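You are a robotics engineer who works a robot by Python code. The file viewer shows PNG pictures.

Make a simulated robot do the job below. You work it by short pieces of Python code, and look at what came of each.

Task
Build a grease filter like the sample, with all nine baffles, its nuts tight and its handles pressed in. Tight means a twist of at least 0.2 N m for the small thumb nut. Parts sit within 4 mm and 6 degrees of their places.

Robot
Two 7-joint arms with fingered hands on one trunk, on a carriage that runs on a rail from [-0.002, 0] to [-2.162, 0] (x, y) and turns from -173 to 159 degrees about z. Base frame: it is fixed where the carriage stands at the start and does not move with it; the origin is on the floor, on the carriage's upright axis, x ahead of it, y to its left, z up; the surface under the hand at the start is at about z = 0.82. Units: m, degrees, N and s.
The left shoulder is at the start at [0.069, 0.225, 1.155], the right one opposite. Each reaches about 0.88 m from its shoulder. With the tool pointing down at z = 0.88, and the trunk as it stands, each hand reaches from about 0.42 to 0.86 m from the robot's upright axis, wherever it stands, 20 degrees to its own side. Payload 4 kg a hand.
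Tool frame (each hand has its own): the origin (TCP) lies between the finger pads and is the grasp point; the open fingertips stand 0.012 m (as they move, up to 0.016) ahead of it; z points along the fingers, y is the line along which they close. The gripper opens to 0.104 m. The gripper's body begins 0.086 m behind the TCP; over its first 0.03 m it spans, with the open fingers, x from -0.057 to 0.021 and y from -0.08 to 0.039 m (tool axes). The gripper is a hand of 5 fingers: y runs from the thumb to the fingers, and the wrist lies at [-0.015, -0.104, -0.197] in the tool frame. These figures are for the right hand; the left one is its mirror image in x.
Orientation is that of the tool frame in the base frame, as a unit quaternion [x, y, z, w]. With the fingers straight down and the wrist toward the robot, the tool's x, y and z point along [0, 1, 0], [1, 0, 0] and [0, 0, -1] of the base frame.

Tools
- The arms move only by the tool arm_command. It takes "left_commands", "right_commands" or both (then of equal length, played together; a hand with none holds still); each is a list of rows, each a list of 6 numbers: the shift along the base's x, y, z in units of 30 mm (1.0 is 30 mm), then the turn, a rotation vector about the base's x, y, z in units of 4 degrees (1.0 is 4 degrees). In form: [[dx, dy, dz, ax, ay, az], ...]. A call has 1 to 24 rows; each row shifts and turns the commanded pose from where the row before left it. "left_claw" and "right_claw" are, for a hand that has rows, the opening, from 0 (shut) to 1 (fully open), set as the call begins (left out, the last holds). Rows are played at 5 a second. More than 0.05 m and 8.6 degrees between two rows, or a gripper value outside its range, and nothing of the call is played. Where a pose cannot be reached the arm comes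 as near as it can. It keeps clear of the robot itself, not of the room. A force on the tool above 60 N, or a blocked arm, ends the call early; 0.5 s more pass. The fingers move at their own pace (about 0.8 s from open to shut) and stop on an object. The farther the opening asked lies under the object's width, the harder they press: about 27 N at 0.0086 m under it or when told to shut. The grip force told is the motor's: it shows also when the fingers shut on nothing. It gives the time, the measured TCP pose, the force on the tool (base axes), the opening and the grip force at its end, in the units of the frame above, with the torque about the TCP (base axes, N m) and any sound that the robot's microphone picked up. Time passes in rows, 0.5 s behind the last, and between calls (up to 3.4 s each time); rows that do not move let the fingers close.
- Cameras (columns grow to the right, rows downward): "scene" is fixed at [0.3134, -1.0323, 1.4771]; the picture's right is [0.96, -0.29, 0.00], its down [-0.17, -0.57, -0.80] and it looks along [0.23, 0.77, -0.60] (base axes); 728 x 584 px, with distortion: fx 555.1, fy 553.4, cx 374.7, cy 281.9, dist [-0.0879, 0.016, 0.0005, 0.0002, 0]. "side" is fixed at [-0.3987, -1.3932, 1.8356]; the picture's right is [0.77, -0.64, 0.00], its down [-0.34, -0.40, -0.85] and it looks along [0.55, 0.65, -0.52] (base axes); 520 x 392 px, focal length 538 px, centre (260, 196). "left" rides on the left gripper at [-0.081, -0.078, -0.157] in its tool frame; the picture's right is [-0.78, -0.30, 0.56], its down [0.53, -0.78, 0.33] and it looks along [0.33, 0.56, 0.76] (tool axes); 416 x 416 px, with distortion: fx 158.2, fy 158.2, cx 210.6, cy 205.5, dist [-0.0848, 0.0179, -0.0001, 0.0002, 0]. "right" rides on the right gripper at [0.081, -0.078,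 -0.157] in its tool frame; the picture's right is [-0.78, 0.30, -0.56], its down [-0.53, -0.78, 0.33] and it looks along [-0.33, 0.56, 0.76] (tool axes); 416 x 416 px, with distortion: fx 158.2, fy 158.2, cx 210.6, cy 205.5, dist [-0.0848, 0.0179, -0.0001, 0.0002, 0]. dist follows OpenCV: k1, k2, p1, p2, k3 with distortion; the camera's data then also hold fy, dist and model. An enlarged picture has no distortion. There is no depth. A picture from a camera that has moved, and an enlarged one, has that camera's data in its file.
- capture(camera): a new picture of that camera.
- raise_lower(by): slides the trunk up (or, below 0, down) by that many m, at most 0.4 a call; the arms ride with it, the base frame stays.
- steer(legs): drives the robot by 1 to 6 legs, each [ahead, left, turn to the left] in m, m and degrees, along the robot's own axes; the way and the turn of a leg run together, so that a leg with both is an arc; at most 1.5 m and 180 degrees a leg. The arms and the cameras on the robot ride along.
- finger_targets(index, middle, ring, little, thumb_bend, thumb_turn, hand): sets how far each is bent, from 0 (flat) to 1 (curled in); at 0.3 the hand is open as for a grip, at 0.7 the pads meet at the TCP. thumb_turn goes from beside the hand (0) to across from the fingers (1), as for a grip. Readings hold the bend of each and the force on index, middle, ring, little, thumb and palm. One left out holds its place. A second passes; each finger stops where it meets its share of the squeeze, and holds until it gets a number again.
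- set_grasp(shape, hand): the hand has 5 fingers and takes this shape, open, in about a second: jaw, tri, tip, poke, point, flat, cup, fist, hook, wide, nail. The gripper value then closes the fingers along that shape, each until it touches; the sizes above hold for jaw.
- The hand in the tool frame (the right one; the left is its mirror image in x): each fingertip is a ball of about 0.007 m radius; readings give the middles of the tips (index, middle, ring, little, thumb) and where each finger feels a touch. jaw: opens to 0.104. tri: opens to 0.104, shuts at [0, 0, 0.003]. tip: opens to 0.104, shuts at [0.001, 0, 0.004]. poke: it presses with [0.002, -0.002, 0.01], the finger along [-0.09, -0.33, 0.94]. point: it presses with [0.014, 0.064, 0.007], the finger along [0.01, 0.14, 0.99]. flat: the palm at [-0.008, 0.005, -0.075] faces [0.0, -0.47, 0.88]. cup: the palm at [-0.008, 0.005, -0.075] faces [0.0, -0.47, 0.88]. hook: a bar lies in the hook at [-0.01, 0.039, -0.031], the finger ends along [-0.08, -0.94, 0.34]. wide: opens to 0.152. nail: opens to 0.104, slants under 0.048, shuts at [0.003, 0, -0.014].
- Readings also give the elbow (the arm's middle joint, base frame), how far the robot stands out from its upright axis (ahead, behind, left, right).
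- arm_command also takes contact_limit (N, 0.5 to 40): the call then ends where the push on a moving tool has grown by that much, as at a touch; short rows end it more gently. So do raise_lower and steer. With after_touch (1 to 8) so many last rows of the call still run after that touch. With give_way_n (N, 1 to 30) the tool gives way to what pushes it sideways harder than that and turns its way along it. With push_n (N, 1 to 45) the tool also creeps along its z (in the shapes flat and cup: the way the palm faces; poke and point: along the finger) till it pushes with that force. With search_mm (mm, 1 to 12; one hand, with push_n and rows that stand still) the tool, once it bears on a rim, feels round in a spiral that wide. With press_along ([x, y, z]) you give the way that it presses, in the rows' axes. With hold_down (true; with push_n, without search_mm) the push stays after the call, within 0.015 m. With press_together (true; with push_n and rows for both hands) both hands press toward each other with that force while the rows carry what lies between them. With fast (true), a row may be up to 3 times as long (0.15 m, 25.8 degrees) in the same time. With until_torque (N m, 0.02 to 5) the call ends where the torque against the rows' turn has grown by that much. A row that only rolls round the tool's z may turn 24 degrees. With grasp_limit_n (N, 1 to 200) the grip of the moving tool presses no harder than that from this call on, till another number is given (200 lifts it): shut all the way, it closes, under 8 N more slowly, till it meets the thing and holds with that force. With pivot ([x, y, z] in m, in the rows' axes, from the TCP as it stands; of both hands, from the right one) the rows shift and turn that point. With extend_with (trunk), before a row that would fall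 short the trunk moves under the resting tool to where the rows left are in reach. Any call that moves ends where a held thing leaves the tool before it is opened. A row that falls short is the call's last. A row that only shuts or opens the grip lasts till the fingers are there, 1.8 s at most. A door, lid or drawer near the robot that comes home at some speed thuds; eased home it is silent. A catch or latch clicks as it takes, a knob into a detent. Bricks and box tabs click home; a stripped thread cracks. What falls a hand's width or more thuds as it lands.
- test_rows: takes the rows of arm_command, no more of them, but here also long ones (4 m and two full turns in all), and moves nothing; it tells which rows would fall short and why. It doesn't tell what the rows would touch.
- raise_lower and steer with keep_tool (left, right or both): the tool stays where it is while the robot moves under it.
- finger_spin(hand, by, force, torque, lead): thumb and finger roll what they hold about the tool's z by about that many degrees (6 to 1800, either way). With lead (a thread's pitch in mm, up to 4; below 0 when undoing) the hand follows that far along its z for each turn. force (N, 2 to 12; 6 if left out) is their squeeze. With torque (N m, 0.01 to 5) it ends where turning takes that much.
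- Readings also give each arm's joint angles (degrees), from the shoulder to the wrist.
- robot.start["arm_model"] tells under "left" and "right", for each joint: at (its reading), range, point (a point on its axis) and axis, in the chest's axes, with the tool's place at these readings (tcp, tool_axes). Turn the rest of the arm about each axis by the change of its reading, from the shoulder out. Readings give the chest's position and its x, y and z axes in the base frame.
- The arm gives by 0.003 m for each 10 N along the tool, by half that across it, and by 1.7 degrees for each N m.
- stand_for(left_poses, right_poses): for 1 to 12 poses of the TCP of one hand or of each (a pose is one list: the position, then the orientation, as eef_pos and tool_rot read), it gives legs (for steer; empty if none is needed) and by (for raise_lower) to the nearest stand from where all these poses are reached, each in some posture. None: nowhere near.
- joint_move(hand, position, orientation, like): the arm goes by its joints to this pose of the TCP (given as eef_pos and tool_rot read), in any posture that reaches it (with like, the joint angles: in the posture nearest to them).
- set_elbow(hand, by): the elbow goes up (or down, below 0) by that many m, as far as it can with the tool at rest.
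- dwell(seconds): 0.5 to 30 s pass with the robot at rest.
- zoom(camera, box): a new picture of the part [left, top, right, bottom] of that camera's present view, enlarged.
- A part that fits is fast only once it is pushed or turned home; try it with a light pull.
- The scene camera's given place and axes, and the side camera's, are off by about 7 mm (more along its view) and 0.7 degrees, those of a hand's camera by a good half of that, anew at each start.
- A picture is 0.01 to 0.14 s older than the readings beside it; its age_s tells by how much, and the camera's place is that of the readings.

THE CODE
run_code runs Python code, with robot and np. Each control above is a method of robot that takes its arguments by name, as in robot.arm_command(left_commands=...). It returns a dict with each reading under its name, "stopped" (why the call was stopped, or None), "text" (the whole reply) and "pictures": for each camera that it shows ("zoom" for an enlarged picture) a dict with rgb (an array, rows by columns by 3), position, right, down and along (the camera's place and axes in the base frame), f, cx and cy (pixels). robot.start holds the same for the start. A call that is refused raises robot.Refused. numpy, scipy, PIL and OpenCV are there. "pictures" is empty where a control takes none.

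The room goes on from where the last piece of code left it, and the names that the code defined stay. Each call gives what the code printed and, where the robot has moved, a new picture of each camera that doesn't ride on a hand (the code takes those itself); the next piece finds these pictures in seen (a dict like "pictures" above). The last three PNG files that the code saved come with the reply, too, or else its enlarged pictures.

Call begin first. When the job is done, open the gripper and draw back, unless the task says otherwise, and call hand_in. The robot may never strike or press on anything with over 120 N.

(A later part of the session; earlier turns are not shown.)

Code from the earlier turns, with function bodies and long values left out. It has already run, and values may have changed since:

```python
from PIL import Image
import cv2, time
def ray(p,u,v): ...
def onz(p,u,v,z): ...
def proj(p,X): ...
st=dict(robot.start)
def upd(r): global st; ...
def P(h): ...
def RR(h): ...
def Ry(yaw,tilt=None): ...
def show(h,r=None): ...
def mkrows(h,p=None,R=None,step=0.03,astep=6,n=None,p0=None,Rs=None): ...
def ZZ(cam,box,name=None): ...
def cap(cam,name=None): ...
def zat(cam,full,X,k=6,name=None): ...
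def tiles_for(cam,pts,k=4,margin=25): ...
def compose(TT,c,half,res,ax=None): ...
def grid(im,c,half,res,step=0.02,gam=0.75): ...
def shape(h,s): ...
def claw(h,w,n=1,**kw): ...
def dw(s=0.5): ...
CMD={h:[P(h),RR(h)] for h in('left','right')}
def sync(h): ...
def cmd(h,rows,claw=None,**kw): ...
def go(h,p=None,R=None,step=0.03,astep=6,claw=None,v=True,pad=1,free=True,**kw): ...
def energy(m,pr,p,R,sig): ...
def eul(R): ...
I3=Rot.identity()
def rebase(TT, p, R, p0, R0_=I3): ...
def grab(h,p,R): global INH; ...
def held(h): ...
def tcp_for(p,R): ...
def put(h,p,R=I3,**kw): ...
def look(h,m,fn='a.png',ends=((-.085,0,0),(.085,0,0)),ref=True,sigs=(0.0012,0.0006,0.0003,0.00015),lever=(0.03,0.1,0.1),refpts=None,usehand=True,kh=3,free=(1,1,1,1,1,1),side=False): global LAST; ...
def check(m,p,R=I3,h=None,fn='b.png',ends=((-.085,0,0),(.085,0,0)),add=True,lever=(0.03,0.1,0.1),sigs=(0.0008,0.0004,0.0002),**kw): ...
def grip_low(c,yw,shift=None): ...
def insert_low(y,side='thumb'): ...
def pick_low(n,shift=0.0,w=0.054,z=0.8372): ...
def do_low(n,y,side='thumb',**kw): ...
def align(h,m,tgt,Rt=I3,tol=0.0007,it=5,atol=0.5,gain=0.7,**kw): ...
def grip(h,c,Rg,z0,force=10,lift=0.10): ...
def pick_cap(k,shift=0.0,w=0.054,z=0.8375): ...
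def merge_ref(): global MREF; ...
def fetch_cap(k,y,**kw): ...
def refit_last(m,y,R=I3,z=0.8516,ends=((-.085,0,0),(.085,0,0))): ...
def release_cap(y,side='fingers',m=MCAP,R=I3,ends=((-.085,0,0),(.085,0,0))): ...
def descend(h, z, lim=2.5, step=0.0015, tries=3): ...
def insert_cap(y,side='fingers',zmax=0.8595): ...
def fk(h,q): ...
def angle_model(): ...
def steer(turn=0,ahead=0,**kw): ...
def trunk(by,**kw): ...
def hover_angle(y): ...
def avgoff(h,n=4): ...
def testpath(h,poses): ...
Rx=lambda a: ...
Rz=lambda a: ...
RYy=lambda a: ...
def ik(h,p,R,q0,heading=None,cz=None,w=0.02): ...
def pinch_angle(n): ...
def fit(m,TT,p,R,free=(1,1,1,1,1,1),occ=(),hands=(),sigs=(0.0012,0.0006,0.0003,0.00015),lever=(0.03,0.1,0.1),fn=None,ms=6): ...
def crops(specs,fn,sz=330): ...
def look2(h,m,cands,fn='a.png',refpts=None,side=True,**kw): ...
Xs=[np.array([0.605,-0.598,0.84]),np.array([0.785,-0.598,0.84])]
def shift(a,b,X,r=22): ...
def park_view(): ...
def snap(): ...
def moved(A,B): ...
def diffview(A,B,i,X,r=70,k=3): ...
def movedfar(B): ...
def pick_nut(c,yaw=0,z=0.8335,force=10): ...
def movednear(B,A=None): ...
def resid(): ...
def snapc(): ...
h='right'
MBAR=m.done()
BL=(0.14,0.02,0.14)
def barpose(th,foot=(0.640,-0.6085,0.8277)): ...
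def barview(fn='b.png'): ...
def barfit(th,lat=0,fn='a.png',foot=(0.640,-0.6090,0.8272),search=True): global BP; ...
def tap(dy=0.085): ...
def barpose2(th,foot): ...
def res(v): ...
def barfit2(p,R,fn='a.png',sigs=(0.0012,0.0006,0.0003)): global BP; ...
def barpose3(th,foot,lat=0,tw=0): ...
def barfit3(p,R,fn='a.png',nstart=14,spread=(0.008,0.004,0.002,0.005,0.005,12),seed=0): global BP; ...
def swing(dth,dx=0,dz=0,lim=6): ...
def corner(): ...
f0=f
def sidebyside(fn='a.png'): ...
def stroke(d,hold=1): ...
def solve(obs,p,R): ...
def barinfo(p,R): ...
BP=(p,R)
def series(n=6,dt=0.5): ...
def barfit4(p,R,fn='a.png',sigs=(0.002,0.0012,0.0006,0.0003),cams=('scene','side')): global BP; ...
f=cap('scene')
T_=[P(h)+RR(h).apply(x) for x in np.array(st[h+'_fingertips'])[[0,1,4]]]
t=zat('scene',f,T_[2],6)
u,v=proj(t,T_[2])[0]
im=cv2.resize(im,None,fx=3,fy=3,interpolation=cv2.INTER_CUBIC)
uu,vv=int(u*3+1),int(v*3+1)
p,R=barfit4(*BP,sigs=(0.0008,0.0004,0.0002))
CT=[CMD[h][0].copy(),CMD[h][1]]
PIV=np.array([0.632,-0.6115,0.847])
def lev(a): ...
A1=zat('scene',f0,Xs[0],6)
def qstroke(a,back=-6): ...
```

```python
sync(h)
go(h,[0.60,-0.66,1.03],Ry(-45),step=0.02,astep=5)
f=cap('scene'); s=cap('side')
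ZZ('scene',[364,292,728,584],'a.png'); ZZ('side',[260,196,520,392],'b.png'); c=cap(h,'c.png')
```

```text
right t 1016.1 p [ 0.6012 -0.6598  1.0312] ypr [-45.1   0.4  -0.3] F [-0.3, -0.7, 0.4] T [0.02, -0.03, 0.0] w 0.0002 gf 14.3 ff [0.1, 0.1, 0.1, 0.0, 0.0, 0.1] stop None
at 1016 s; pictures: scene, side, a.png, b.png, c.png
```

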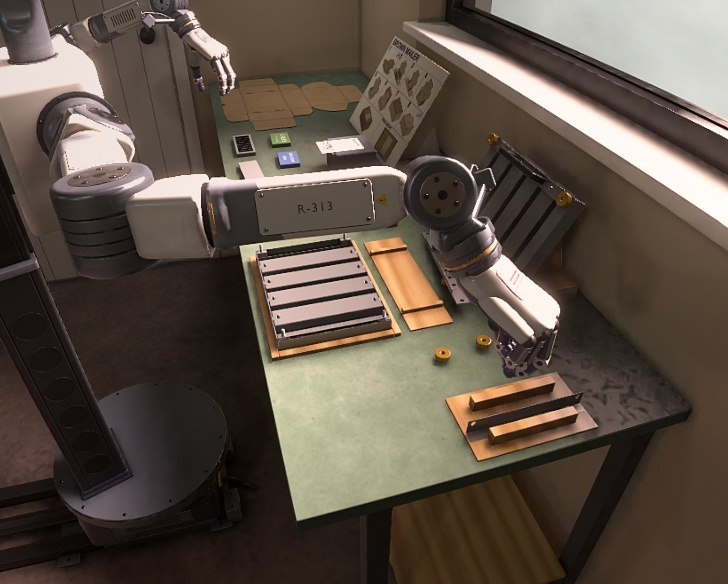

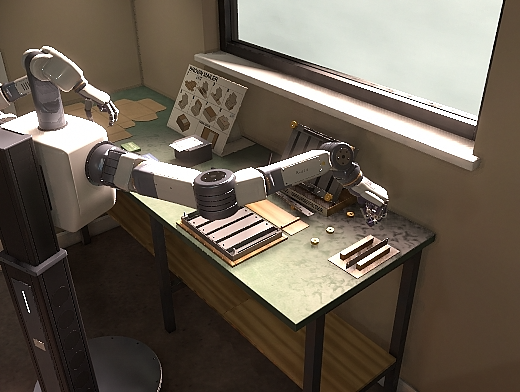

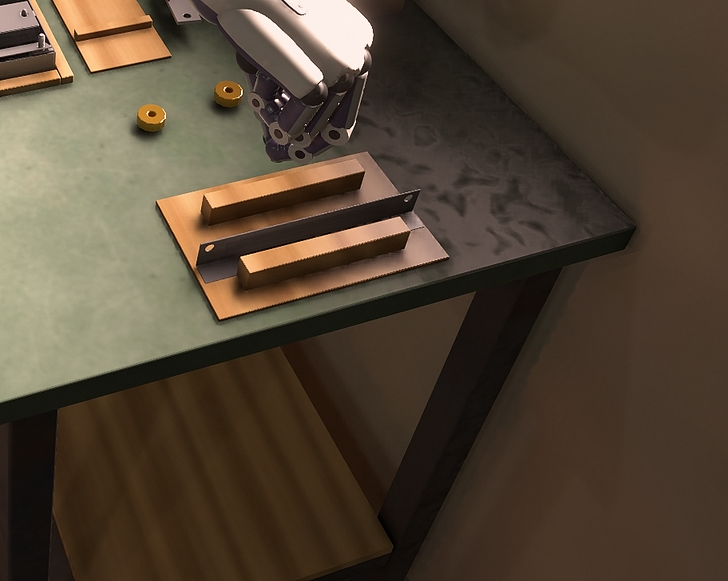

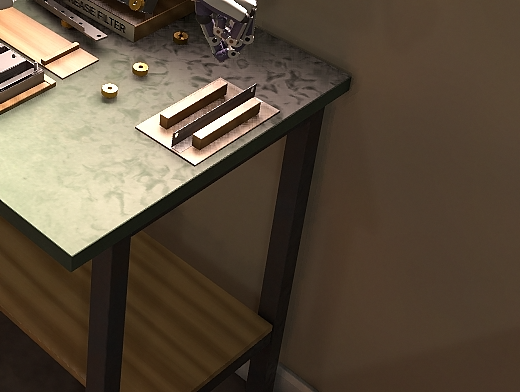

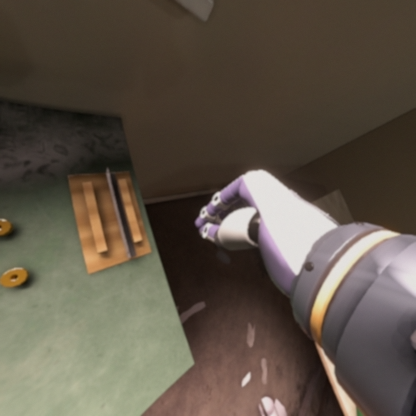

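```python
testpath(h,[([0.58,-0.78,1.03],Ry(-45))])
go(h,[0.58,-0.78,1.03],Ry(-45),step=0.02); dw()
c=cap(h,'c.png')
TT=tiles_for(h,[np.array([x,y,0.0]) for x in(0.1,0.35,0.6,0.85) for y in(-0.6,-0.85,-1.1,-1.35)],k=4,margin=30)
print(len(TT))
im=compose(TT,np.array([0.5,-1.0,0.0]),0.55,0.0013)
im=(255*(im/255.)**0.55).astype(np.uint8)
Image.fromarray(grid(im,np.array([0.5,-1.0,0.0]),0.55,0.0013,0.1)).save('a.png')
```

```text
every row is in reach
right t 1017.9 p [ 0.5815 -0.7802  1.0282] ypr [-45.1   0.1   0.3] F [0.8, 0.0, 0.8] T [0.0, 0.05, -0.01] w 0.0002 gf 14.8 ff [0.0, 0.0, 0.0, 0.0, 0.0, 0.0] stop None
6
at 1018 s; pictures: scene, side, c.png, a.png
```

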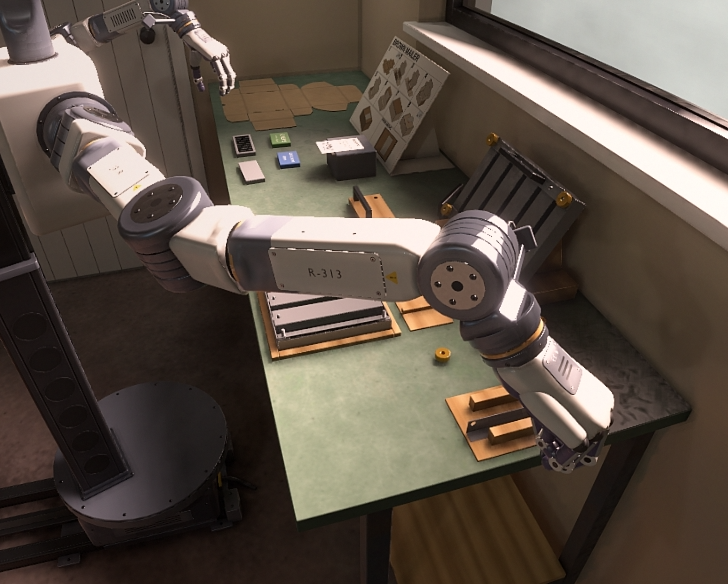

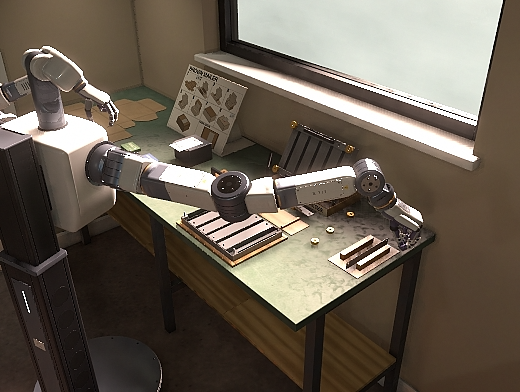

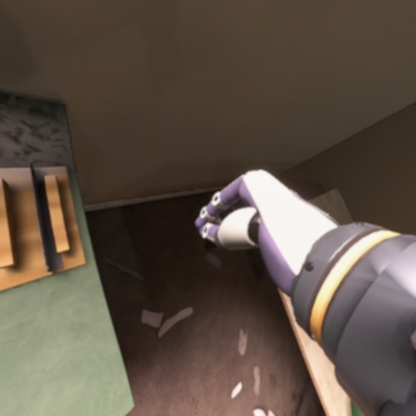

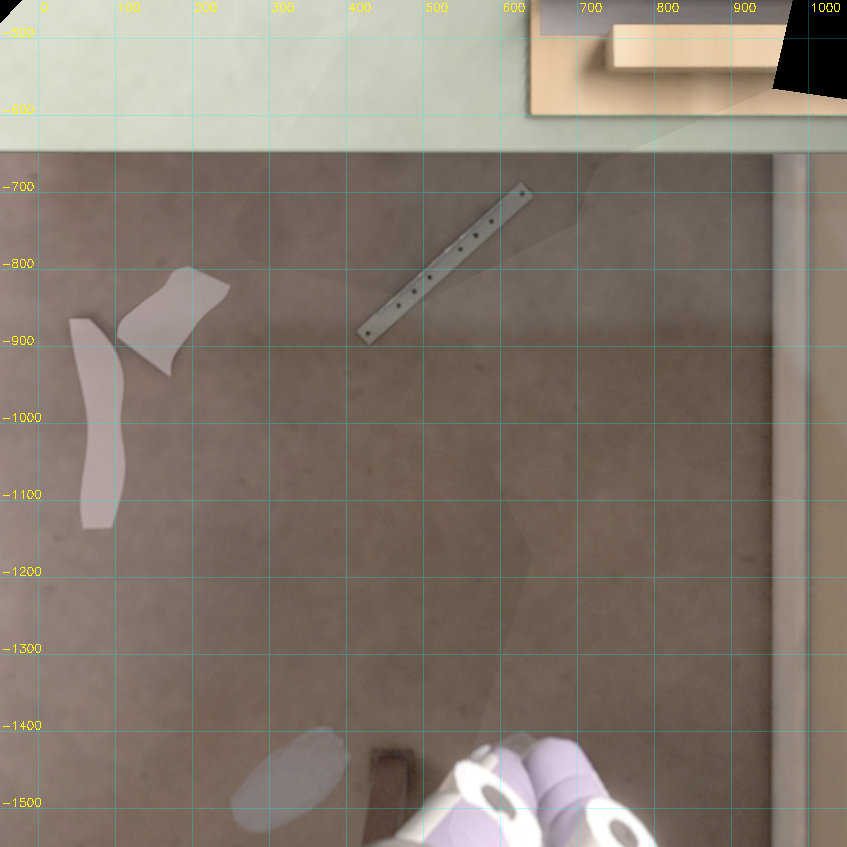

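```python
print(st['chest position'],st['robot x, y, heading'],st['stands out'])
print(robot.start['text'][:3000])
def sf(p,R,hand='right'):
    r=robot.stand_for(**{hand+'_poses':[list(map(float,np.r_[p,R.as_quat()]))]}); return r
for z in (0.02,0.1,0.2,0.3,0.4):
    r=sf([0.45,-0.86,z],Ry(-60)*I3); print(z,{k:v for k,v in r.items() if k in('legs','by')},r['text'][:200].replace('\n',' | '))
```

```text
[-0.0017, -0.0002, 1.1558] [-0.0015, 0.0009, 19.9] [0.517, 2.281, 0.929, 0.983]
time: 0.0
left_eef_pos: [0.6182, -0.0249, 1.1392]
left_tool_rot: [0.707, 0.707, -0.001, -0.001]
left_wrist_force: [0.1, -0.5, -0.2]
left_wrist_torque: [0.01, 0.0, 0.03]
left_gripper_width: 0.1036
left_finger_force: 0.1
left_shape: jaw
left_bend: [0.3, 0.3, 0.3, 0.3, 0.3, 0.97]
left_finger forces: [0.0, 0.0, 0.0, 0.0, 0.1, 0.0]
left_fingertips: [[-0.0062, 0.0574, 0.0029], [0.0112, 0.0595, 0.003], [0.0272, 0.0594, -0.0003], [0.0439, 0.0574, -0.0181], [-0.0008, -0.0588, 0.0021]]
left_joint angles: [92.2, 6.7, -60.1, 78.7, 50.1, -103.6, 57.7]
left_elbow: [0.4075, 0.2483, 1.1791]
right_eef_pos: [0.4762, -0.404, 1.1472]
right_tool_rot: [0.706, 0.708, 0.001, 0.0]
right_wrist_force: [0.2, 1.0, -0.9]
right_wrist_torque: [0.0, -0.01, -0.02]
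right_gripper_width: 0.1038
right_finger_force: 0.1
right_shape: jaw
right_bend: [0.3, 0.3, 0.3, 0.3, 0.3, 0.97]
right_finger forces: [0.1, 0.0, 0.1, 0.0, 0.0, 0.1]
right_fingertips: [[0.0061, 0.0582, 0.0031], [-0.0107, 0.059, 0.0041], [-0.0276, 0.0583, 0.0001], [-0.043, 0.0567, -0.0193], [-0.0004, -0.0585, 0.002]]
right_joint angles: [58.8, 66.2, -12.0, 111.1, 72.8, -108.0, 25.3]
right_elbow: [0.1975, -0.535, 1.0974]
trunk travel left (down, up): [-0.65, 0.29]
robot x, y, heading: [-0.0018, 0.0011, 0.2]
stands out: [0.696, 2.38, 0.323, 0.611]
chest position: [-0.0023, -0.0007, 1.1553]
chest axes: [[1.0, 0.0, 0.0], [0.0, 1.0, 0.0], [0.0, 0.0, 1.0]]
0.02 {'legs': None, 'by': None} legs: None | by: None
0.1 {'legs': None, 'by': None} legs: None | by: None
0.2 {'legs': None, 'by': None} legs: None | by: None
0.3 {'legs': None, 'by': None} legs: None | by: None
0.4 {'legs': None, 'by': None} legs: None | by: None
at 1018 s; pictures: scene, side
```

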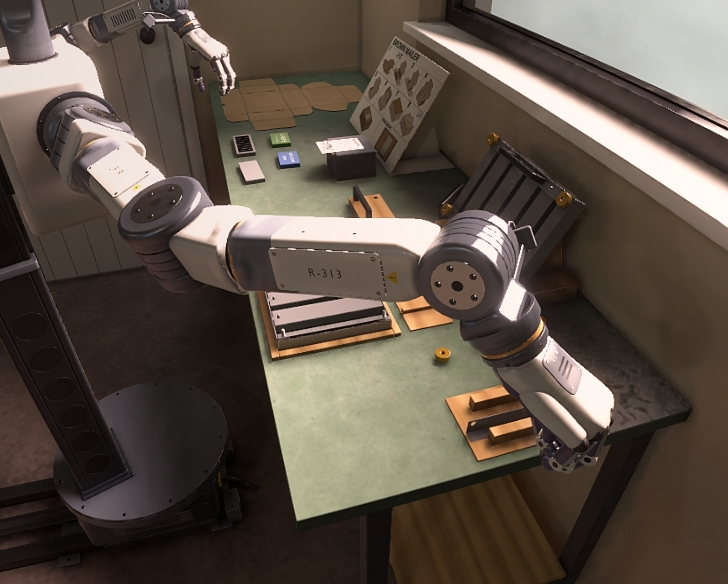

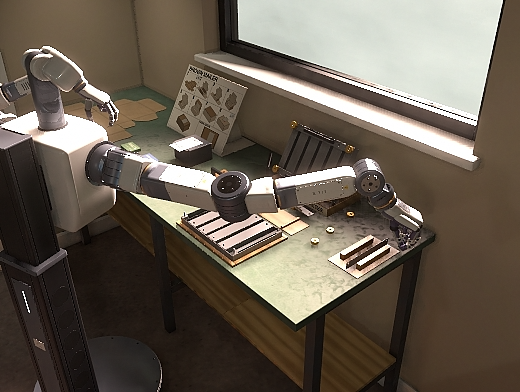

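```python
f=cap('scene'); s=cap('side')
def br(t,g=0.55): return (255*(t['rgb']/255.)**g).astype(np.uint8)
a=ZZ('scene',[250,440,432,584]); b=ZZ('side',[260,294,390,392])
Image.fromarray(br(a)).save('a.png'); Image.fromarray(br(b)).save('b.png')
Image.fromarray(np.hstack([br(f)[:,:400],cv2.resize(br(s),(775,584))])).save('c.png')
print(robot.start['arm_model']['right'])
```

```text
{'at': [58.81, 66.18, -12.05, 111.08, 72.75, -107.98, 25.35], 'range': [[-66.0, 170.0], [-23.0, 147.0], [-147.0, 147.0], [2.0, 144.0], [-164.0, 164.0], [-115.0, 115.0], [-172.0, 172.0]], 'point': [[0.07, -0.155, 0.0], [0.07, -0.225, 0.0], [0.1052, -0.3183, -0.0213], [0.2008, -0.5344, -0.0563], [0.2634, -0.5091, 0.0232], [0.3723, -0.4204, 0.1894], [0.4054, -0.4203, 0.1455]], 'axis': [[0.0, -1.0, 0.0], [-0.5179, 0.0, -0.8555], [0.3454, -0.9148, -0.2091], [-0.6573, -0.3949, 0.6419], [0.5007, 0.4077, 0.7636], [0.343, -0.9034, 0.2574], [0.6013, 0.0007, -0.799]], 'slides': [False, False, False, False, False, False, False], 'tcp': [0.4766, -0.4052, -0.0079], 'tool_axes': [[-0.0011, 1.0, 0.0001], [1.0, 0.0011, -0.0006], [-0.0006, 0.0001, -1.0]]}
at 1018 s; pictures: a.png, b.png, c.png
```

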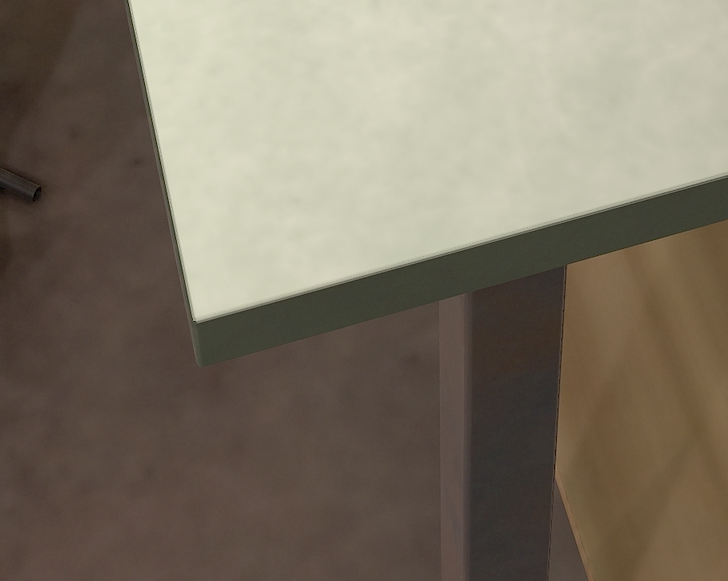

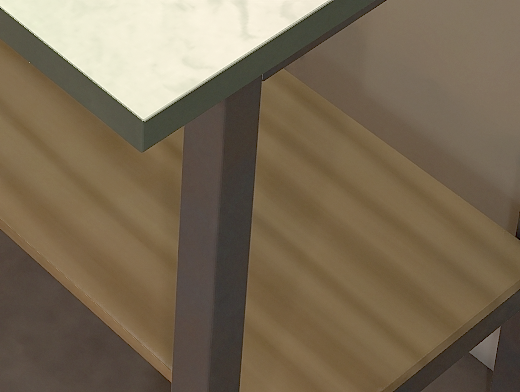

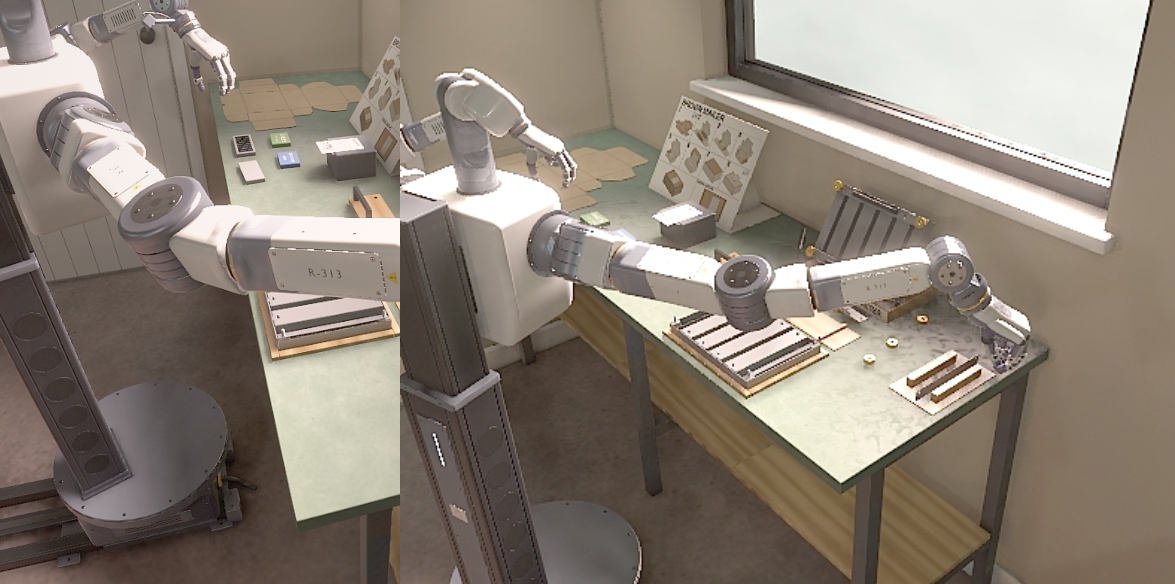

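```python
def vint(t1,uv1,t2,uv2):
    o1,d1=ray(t1,*uv1); o2,d2=ray(t2,*uv2); k=np.linalg.solve(np.c_[d1[:2],-d2[:2]],(o2-o1)[:2]); return (o1+k[0]*d1).round(3),(o2+k[1]*d2).round(3)
for u1,u2 in [((440,500),(176,300)),((470,500),(213,300)),((555,500),(245,300))]: print(vint(a,u1,b,u2))
print('table corner',onz(a,196,321,0.82),'far end',onz(f,205,76,0.82),'door foot',onz(f,130,270,0),onz(f,50,282,0),'cable',onz(f,255,488,0.01),'mid leg',onz(s,(655-400)/1.49,495/1.49,0))
# precise bar on the floor
print([ (x,y) for x,y in [(0.428,-0.883),(0.629,-0.702)]])
pF=np.array([0.5285,-0.7925,0.003]); yaw=np.degrees(np.arctan2(0.181,0.201)); print(yaw)
im=compose(TT,pF,0.17,0.0004); im=(255*(im/255.)**0.5).astype(np.uint8); im=np.clip((im.astype(float)-60)*2.2,0,255).astype(np.uint8)
Image.fromarray(grid(im,pF,0.17,0.0004,0.05)).save('a.png')
q=np.array(st['right_joint angles']); print(q)
# max reach
best=0
for q4 in(2,5,10):
    p_,R_,pts=fk('right',np.array([45,60,0,q4,0,0,0.])); print(q4,np.linalg.norm(pts[5]-pts[1]),np.linalg.norm(p_-pts[1]),R_.inv().apply(pts[5]-p_).round(3),R_.inv().apply(pts[5]-pts[3]).round(3))
```

```text
(array([ 0.436, -0.602,  0.527]), array([ 0.436, -0.602,  0.527]))
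(array([ 0.439, -0.638,  0.596]), array([ 0.439, -0.638,  0.555]))
(array([ 0.477, -0.636,  0.57 ]), array([ 0.477, -0.636,  0.526]))
table corner [ 0.3377 -0.6588  0.82  ] far end [0.3315 1.3317 0.82  ] door foot [-0.1451  1.2469  0.    ] [-0.4997  1.2533  0.    ] cable [ 0.2661 -0.0505  0.01  ] mid leg [0.4503 0.2727 0.    ]
[(0.428, -0.883), (0.629, -0.702)]
42.00295741971632
[ 59.   91.9 -39.6  34.2  70.2 -65.1   6.5]
2 0.6605707738151482 0.8822230387866222 [-0.015 -0.104 -0.197] [0.    0.177 0.268]
5 0.6610887581143612 0.8833131312277162 [-0.015 -0.104 -0.197] [0.    0.177 0.268]
10 0.6609461152053908 0.8838556768314606 [-0.015 -0.104 -0.197] [0.    0.177 0.268]
at 1018 s; pictures: a.png
```

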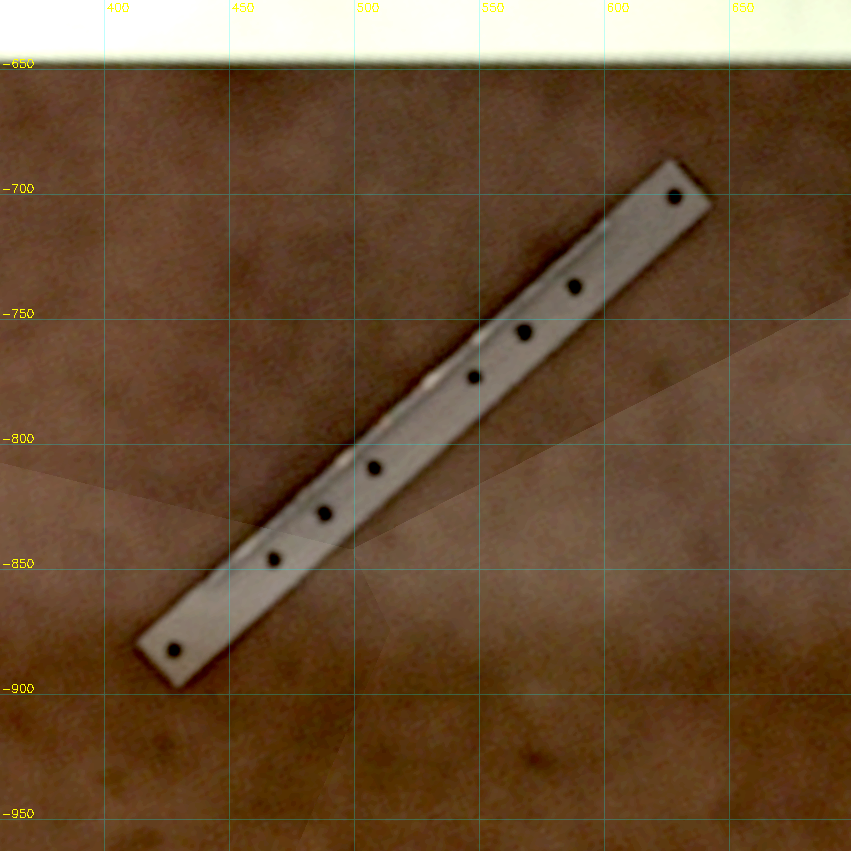

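```python
sync('left'); sync('right'); show('left'); print(st['left_elbow'])
testpath('left',[([0.15,0.60,1.12],Ry(60)),([-0.02,0.68,1.12],Ry(95))])
testpath('right',[([0.40,-0.78,1.03],Ry(-55)),([0.20,-0.76,1.03],Ry(-70))])
go('left',[0.15,0.60,1.12],Ry(60),v=False); go('left',[-0.02,0.68,1.12],Ry(95)); print(st['left_elbow'])
go(h,[0.40,-0.78,1.03],Ry(-55),v=False); go(h,[0.27,-0.74,1.03],Ry(-60)); print(st['right_elbow'])
steer(-18)
show('left'); show('right'); print(st['left_elbow'],st['right_elbow'],st['stands out'])
```

```text
left t 1018.4 p [0.3384 0.3889 1.0508] ypr [-40.2  -0.2  -0.2] F [0.2, -0.3, 0.9] T [0.0, -0.03, 0.02] w 0.0538 gf 0.0 ff [0.0, 0.0, 0.0, 0.1, 0.0, 0.0] stop None
[-0.018, 0.5742, 1.1439]
every row is in reach
every row is in reach
left t 1024.2 p [-0.0195  0.6798  1.1214] ypr [94.9  0.1  0.1] F [-0.2, -0.4, -0.6] T [-0.03, 0.01, -0.02] w 0.0538 gf 0.0 ff [0.0, 0.0, 0.0, 0.0, 0.0, 0.1] stop None
[-0.288, 0.4371, 1.1929]
right t 1028.0 p [ 0.2693 -0.7388  1.0305] ypr [-60.1  -0.1  -0.2] F [-0.7, -0.5, -0.8] T [-0.02, -0.01, 0.0] w 0.0002 gf 13.8 ff [0.0, 0.0, 0.0, 0.1, 0.1, 0.0] stop None
[-0.045, -0.4705, 1.1487]
[-0.0012, 0.0009, 2.2] None
[]
left t 1029.5 p [0.1869 0.6519 1.1218] ypr [77.4  0.1  0.2] F [-0.1, 0.0, -0.1] T [0.03, -0.03, 0.01] w 0.0538 gf 0.0 ff [0.0, 0.0, 0.1, 0.0, 0.0, 0.0] stop None
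right t 1029.5 p [ 0.0343 -0.785   1.0309] ypr [-77.8   0.1  -0.1] F [-0.4, -0.2, 0.3] T [0.02, 0.02, 0.01] w 0.0002 gf 14.3 ff [0.0, 0.0, 0.1, 0.0, 0.1, 0.0] stop None
[-0.1427, 0.5016, 1.195] [-0.1862, -0.4361, 1.1478] [0.248, 2.383, 0.714, 0.833]
at 1030 s; pictures: scene, side
```

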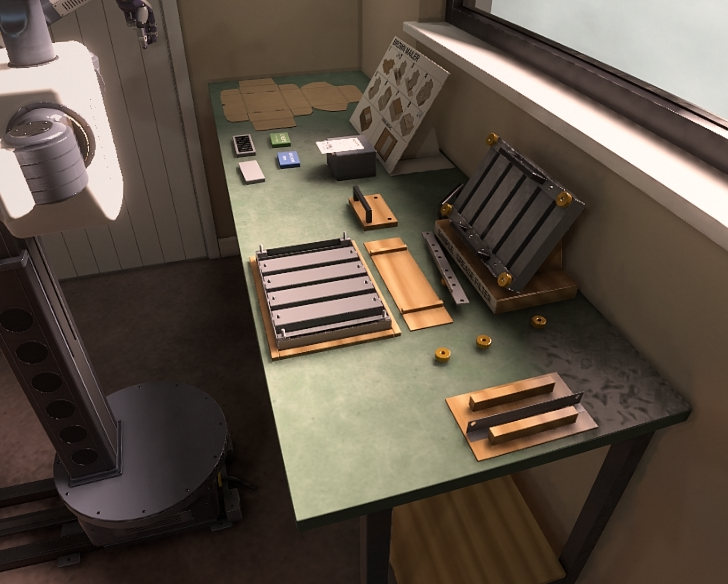

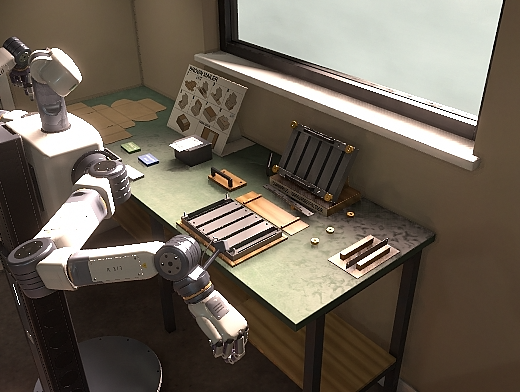

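```python
for by in (-0.25,-0.25,-0.15):
    r=trunk(by,contact_limit=8)
    if r['stopped']: break
show('left'); show('right'); print(st['left_elbow'],st['right_elbow'],st['stands out'])
print([l for l in r['text'].split('\n') if 'travel' in l])
c=cap(h); Image.fromarray(cv2.resize(br(c),None,fx=2,fy=2)).save('c.png')
```

```text
[-0.0012, -0.0013, 0.9032] None
[]
[-0.0022, 0.0003, 0.6555] None
[]
[-0.001, 0.0004, 0.503] None
[]
left t 1071.6 p [0.1867 0.6519 0.4725] ypr [77.3 -0.   0.3] F [-0.1, 0.5, -0.4] T [-0.01, 0.0, 0.02] w 0.0538 gf 0.0 ff [0.0, 0.0, 0.0, 0.0, 0.1, 0.1] stop None
right t 1071.6 p [ 0.0336 -0.7865  0.3814] ypr [-77.8   0.1  -0.1] F [0.5, 0.0, 0.0] T [0.0, -0.01, -0.02] w 0.0002 gf 13.5 ff [0.1, 0.0, 0.0, 0.0, 0.0, 0.0] stop None
[-0.1381, 0.5006, 0.5399] [-0.1882, -0.4366, 0.4974] [0.248, 2.383, 0.714, 0.833]
['trunk travel left (down, up): [0.0, 0.94]']
at 1072 s; pictures: scene, side, c.png
```

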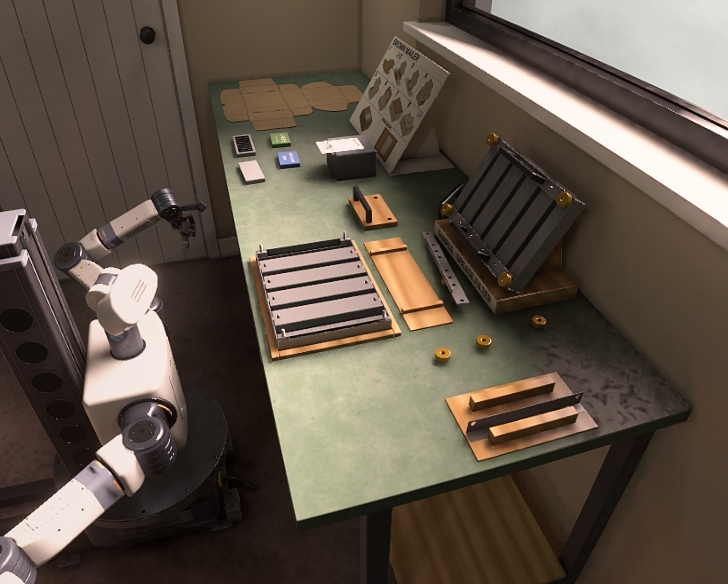

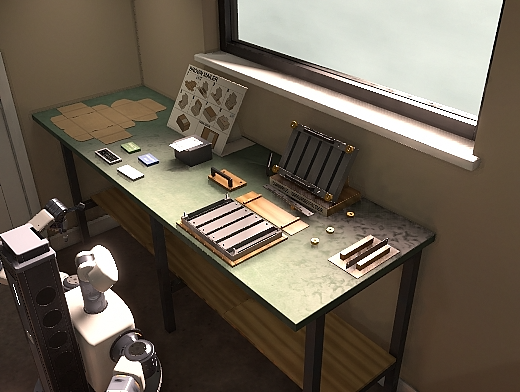

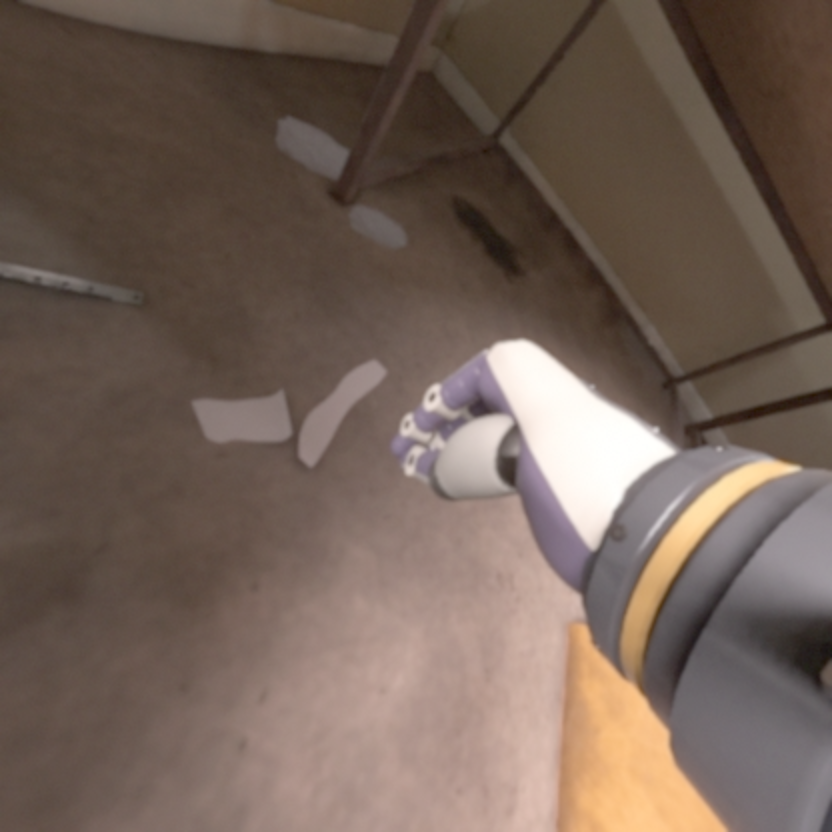

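```python
print('box corner',onz(c,285,312,0.0),onz(c,285,312,0.15),onz(c,285,312,0.3))
shape(h,'point'); print(st[h+'_fingertips'])
TIP=np.array(st[h+'_fingertips'][0])
def Rt(yaw,phi): return Rz(yaw)*RYy(-phi)*Ry(0)
print(Rt(-56,10).as_matrix().round(2))
def tippose(x,R): return np.array(x)-R.apply(TIP),R
testpath(h,[tippose([0.20,-0.82,0.22],Rt(-65,5)),tippose([0.36,-0.84,0.10],Rt(-56,10)),tippose([0.428,-0.883,0.03],Rt(-56,10)),tippose([0.428,-0.883,0.005],Rt(-56,10)),tippose([0.2,-0.70,0.008],Rt(-60,5))])
go(h,*tippose([0.20,-0.82,0.22],Rt(-65,5)),v=False); go(h,*tippose([0.36,-0.84,0.10],Rt(-56,10)),step=0.02); dw(); print(st['right_elbow'])
c=cap(h); Image.fromarray(cv2.resize(br(c),None,fx=2,fy=2)).save('c.png')
RF=Rz(42+180)
TT=tiles_for(h,[pF+RF.apply([x,0,0]) for x in(-.13,-.06,0,.06,.13)],k=4,margin=40)
p,R,q=fit(MBAR,TT,pF,RF,free=(1,1,0,0,0,1),hands=[h],lever=BL,sigs=(0.004,0.002,0.001,0.0005),fn='a.png'); print(p,eul(R),q,p+R.apply([.135,0,0]))
```

```text
box corner [-0.6984 -0.9699  0.    ] [-0.4801 -0.8918  0.15  ] [-0.2618 -0.8137  0.3   ]
[[0.0141, 0.0643, -0.0004], [-0.01, -0.0086, -0.0518], [-0.0251, -0.0109, -0.0585], [-0.0381, -0.0114, -0.0611], [0.0182, 0.0339, -0.0273]]
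[[ 0.83  0.55  0.1 ]
 [ 0.56 -0.82 -0.14]
 [-0.    0.17 -0.98]]
right hand would fall short: row 11, 12, 13, 14, 15, 16, 17 (row 11: joint 1, 3 at its end (1 is at the shoulder); short by 0.004 m and 0.0 degrees; another posture of the arm reaches the last pose; with extend_with the robot looks for a place from which the rows are in reach)
right t 1077.7 p [ 0.3122 -0.7964  0.088 ] ypr [-56.8  -5.3  -8.4] F [0.6, -0.6, 0.9] T [-0.02, -0.02, 0.02] w 0.0959 gf 0.1 ff [0.0, 0.0, 0.0, 0.1, 0.0, 0.1] stop None
[-0.0253, -0.5135, 0.3673]
[ 0.5291 -0.7918  0.003 ] [   0.     0.  -137.7] 0.850587923095113 [ 0.4293 -0.8827  0.003 ]
at 1078 s; pictures: scene, side, c.png, a.png
```

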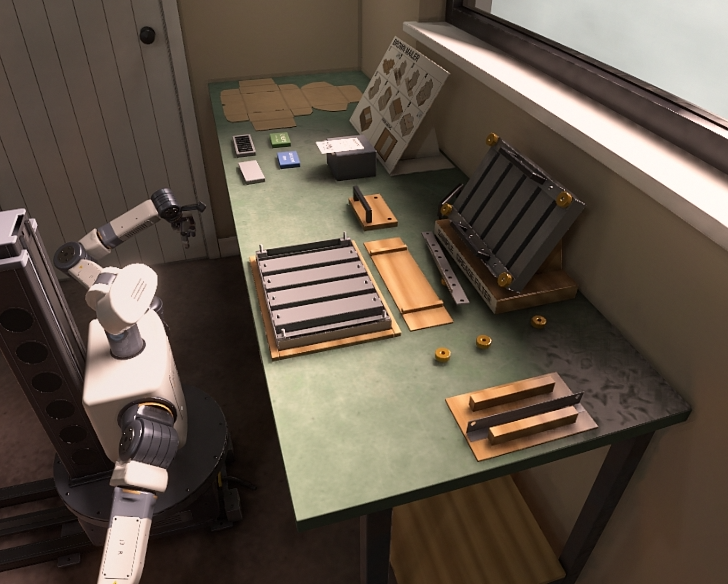

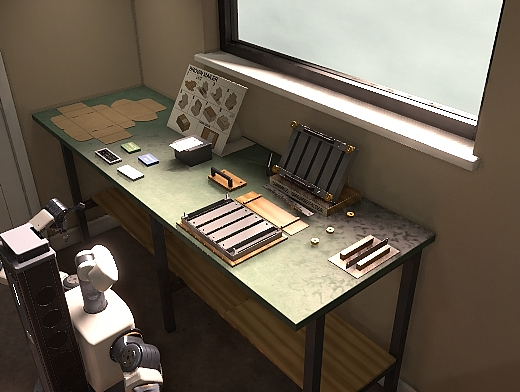

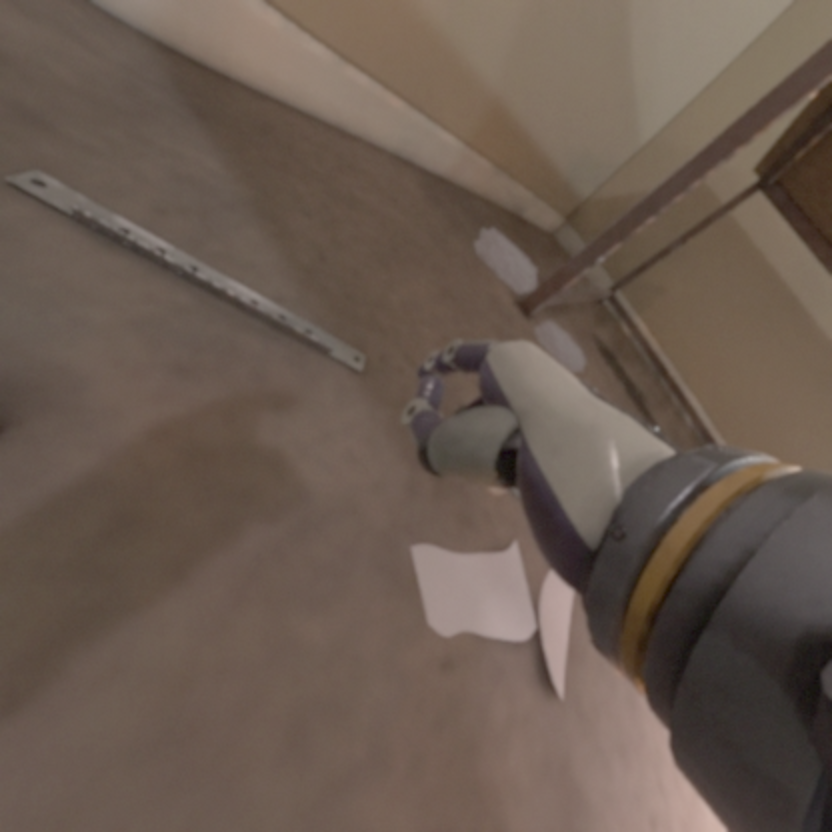

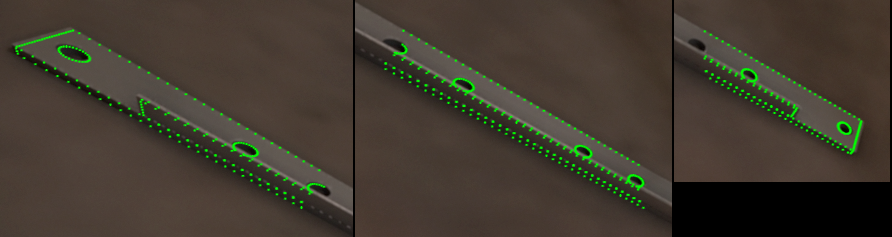

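```python
q=np.array(st['right_joint angles']); print(q)
for hd in (2,-6,-14):
    for yaw,phi in((-56,10),(-60,14)):
        pp,Rr=tippose([0.4293,-0.8827,0.009],Rt(yaw,phi))
        for q0 in (q,np.array([10,60,0,30,0,0,0.]),np.array([0,60,60,30,60,0,0.])):
            print(hd,yaw,phi,ik('right',pp,Rr,q0,heading=hd))
```

```text
[ 135.8  124.  -142.9   75.5   35.4  -33.6   46.6]
2 -56 10 (array([ 170.,  135., -147.,   51.,   36.,  -24.,   14.]), np.float64(38.5), array([ 0.061, -0.47 ,  0.274]))
2 -56 10 (array([  7.,  51.,  20.,  30.,  42., -22.,   5.]), np.float64(0.0), array([ 0.131, -0.486,  0.299]))
2 -56 10 (array([ 10.,  47.,  33.,  30.,  35., -25.,  -3.]), np.float64(0.0), array([ 0.14 , -0.476,  0.288]))
2 -60 14 (array([ 170.,  137., -147.,   53.,   24.,  -21.,   26.]), np.float64(39.5), array([ 0.059, -0.461,  0.265]))
2 -60 14 (array([  6.,  47.,  22.,  34.,  23., -20.,  24.]), np.float64(0.0), array([ 0.125, -0.475,  0.284]))
2 -60 14 (array([ 10.,  42.,  41.,  34.,  18., -23.,   6.]), np.float64(0.0), array([ 0.143, -0.456,  0.268]))
-6 -56 10 (array([ 170.,  141., -147.,   64.,   37.,  -24.,    8.]), np.float64(88.9), array([-0.007, -0.447,  0.249]))
-6 -56 10 (array([ 24.,  45.,  13.,  26.,  33., -23.,   3.]), np.float64(0.0), array([ 0.132, -0.485,  0.298]))
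-6 -56 10 (array([ 25.,  42.,  27.,  26.,  25., -25.,  -5.]), np.float64(0.0), array([ 0.141, -0.476,  0.291]))
-6 -60 14 (array([ 170.,  143., -147.,   65.,   30.,  -21.,   15.]), np.float64(90.8), array([-0.007, -0.439,  0.242]))
-6 -60 14 (array([ 21.,  43.,  15.,  30.,  16., -20.,  21.]), np.float64(0.0), array([ 0.126, -0.474,  0.282]))
-6 -60 14 (array([ 24.,  37.,  35.,  30.,   9., -22.,   5.]), np.float64(0.0), array([ 0.144, -0.457,  0.272]))
-14 -56 10 (array([ 170.,  147., -147.,   74.,   47.,  -24.,   -6.]), np.float64(148.0), array([-0.066, -0.415,  0.228]))
-14 -56 10 (array([ 45.,  38.,  15.,   8.,  24., -17., -10.]), np.float64(0.7), array([ 0.156, -0.49 ,  0.333]))
-14 -56 10 (array([ 45.,  38.,  21.,   7.,  19., -17., -12.]), np.float64(0.7), array([ 0.156, -0.49 ,  0.334]))
-14 -60 14 (array([ 170.,  147., -147.,   73.,   47.,  -23.,   -4.]), np.float64(150.6), array([-0.066, -0.415,  0.228]))
-14 -60 14 (array([ 37.,  36.,   9.,  19.,   9., -16.,  17.]), np.float64(0.0), array([ 0.139, -0.475,  0.302]))
-14 -60 14 (array([ 39.,  33.,  28.,  19.,   0., -17.,   6.]), np.float64(0.0), array([ 0.148, -0.468,  0.299]))
at 1078 s; pictures: none, as the robot has not moved
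```

```python
pS,RS=np.array([0.14,-0.88,0.32]),Rt(-75,15)
go(h,pS,RS); q=np.array(st['right_joint angles']); print(q,st['right_elbow'])
qn,e,el=ik('right',pS,RS,np.array([-20,70,20,60,40,-30,20.])); print(qn,e,el)
try:
    r=upd(robot.joint_move(hand=h,position=list(map(float,pS)),orientation=list(map(float,RS.as_quat())),like=list(map(float,qn)))); sync(h); show(h); print(st['right_joint angles'],st['right_elbow'])
except robot.Refused as ex: print('refused',ex)
testpath(h,[tippose([0.36,-0.84,0.10],Rt(-56,10)),tippose([0.428,-0.883,0.03],Rt(-56,10)),tippose([0.428,-0.883,0.005],Rt(-56,10)),tippose([0.2,-0.70,0.008],Rt(-60,5))])
```

```text
right t 1081.5 p [ 0.1387 -0.881   0.3226] ypr [-75.3  -4.  -14.6] F [0.3, 0.7, -0.6] T [0.01, -0.02, -0.02] w 0.0959 gf 0.0 ff [0.0, 0.0, 0.0, 0.1, 0.0, 0.1] stop None
[108.3 132.6 -92.4  84.2  49.5 -54.1  34.5] [-0.1145, -0.4953, 0.4343]
[-44.  47.  89.  84.  36. -68.  18.] 0.0 [-0.064 -0.489  0.346]
right t 1088.0 p [ 0.1394 -0.8797  0.3199] ypr [-75.6  -4.2 -14.5] F [-0.3, -0.1, 0.9] T [-0.01, 0.02, -0.02] w 0.0959 gf 0.0 ff [0.0, 0.0, 0.1, 0.0, 0.0, 0.1] stop None
[-43.5, 46.6, 89.0, 84.4, 36.1, -67.9, 18.1] [-0.0621, -0.4881, 0.3419]
every row is in reach
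at 1088 s; pictures: scene, side
```

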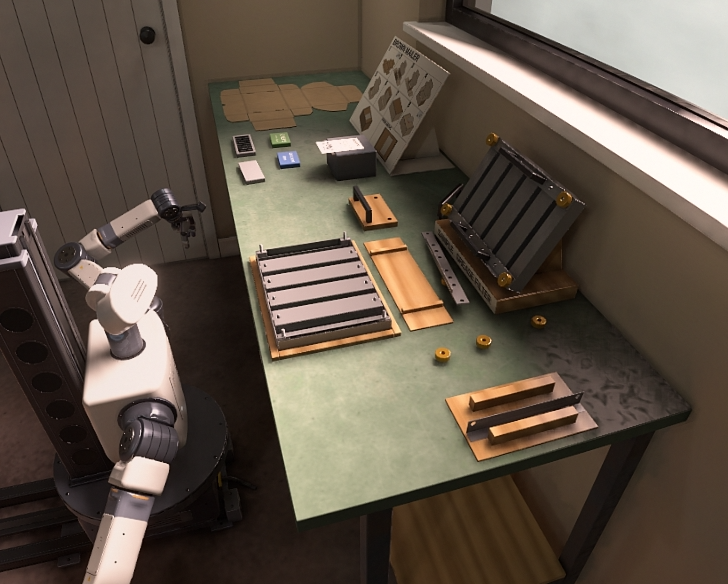

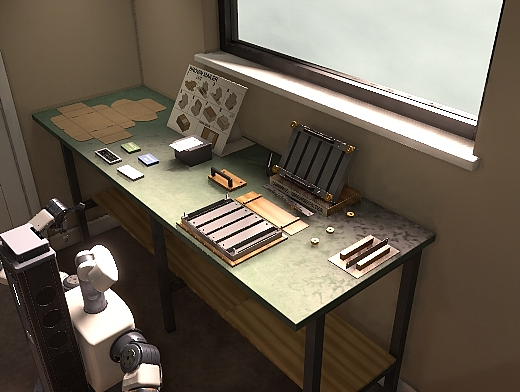

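```python
RD=Rt(-56,10)
go(h,*tippose([0.30,-0.85,0.12],RD),step=0.025,v=False)
go(h,*tippose([0.4293,-0.8827,0.032],RD),step=0.012,contact_limit=5); dw(); print(st['right_joint angles'],st['right_elbow'])
c=cap(h); Image.fromarray(cv2.resize(br(c),None,fx=2,fy=2)).save('c.png')
TT=tiles_for(h,[pF+RF.apply([x,0,0]) for x in(-.13,-.06,0,.06,.13)],k=4,margin=40)
p,R,q=fit(MBAR,TT,p,R,free=(1,1,0,0,0,1),hands=[h],lever=BL,sigs=(0.002,0.001,0.0005),fn='a.png'); print(p,eul(R),q,p+R.apply([.135,0,0]))
print('tip',P(h)+RR(h).apply(st[h+'_fingertips'][0]))
```

```text
right t 1097.5 p [ 0.3813 -0.838   0.0197] ypr [-56.4  -5.5  -8.4] F [0.7, 0.1, -0.2] T [0.0, 0.01, -0.01] w 0.0959 gf 0.1 ff [0.0, 0.0, 0.0, 0.1, 0.1, 0.0] stop None
[2.9, 47.4, 32.9, 40.5, 32.5, -29.9, 6.3] [0.116, -0.479, 0.283]
[ 0.527  -0.7921  0.003 ] [   0.      0.   -137.67] 0.9403413064784625 [ 0.4272 -0.883   0.003 ]
tip [ 0.4273 -0.8818  0.0315]
at 1098 s; pictures: scene, side, c.png, a.png
```

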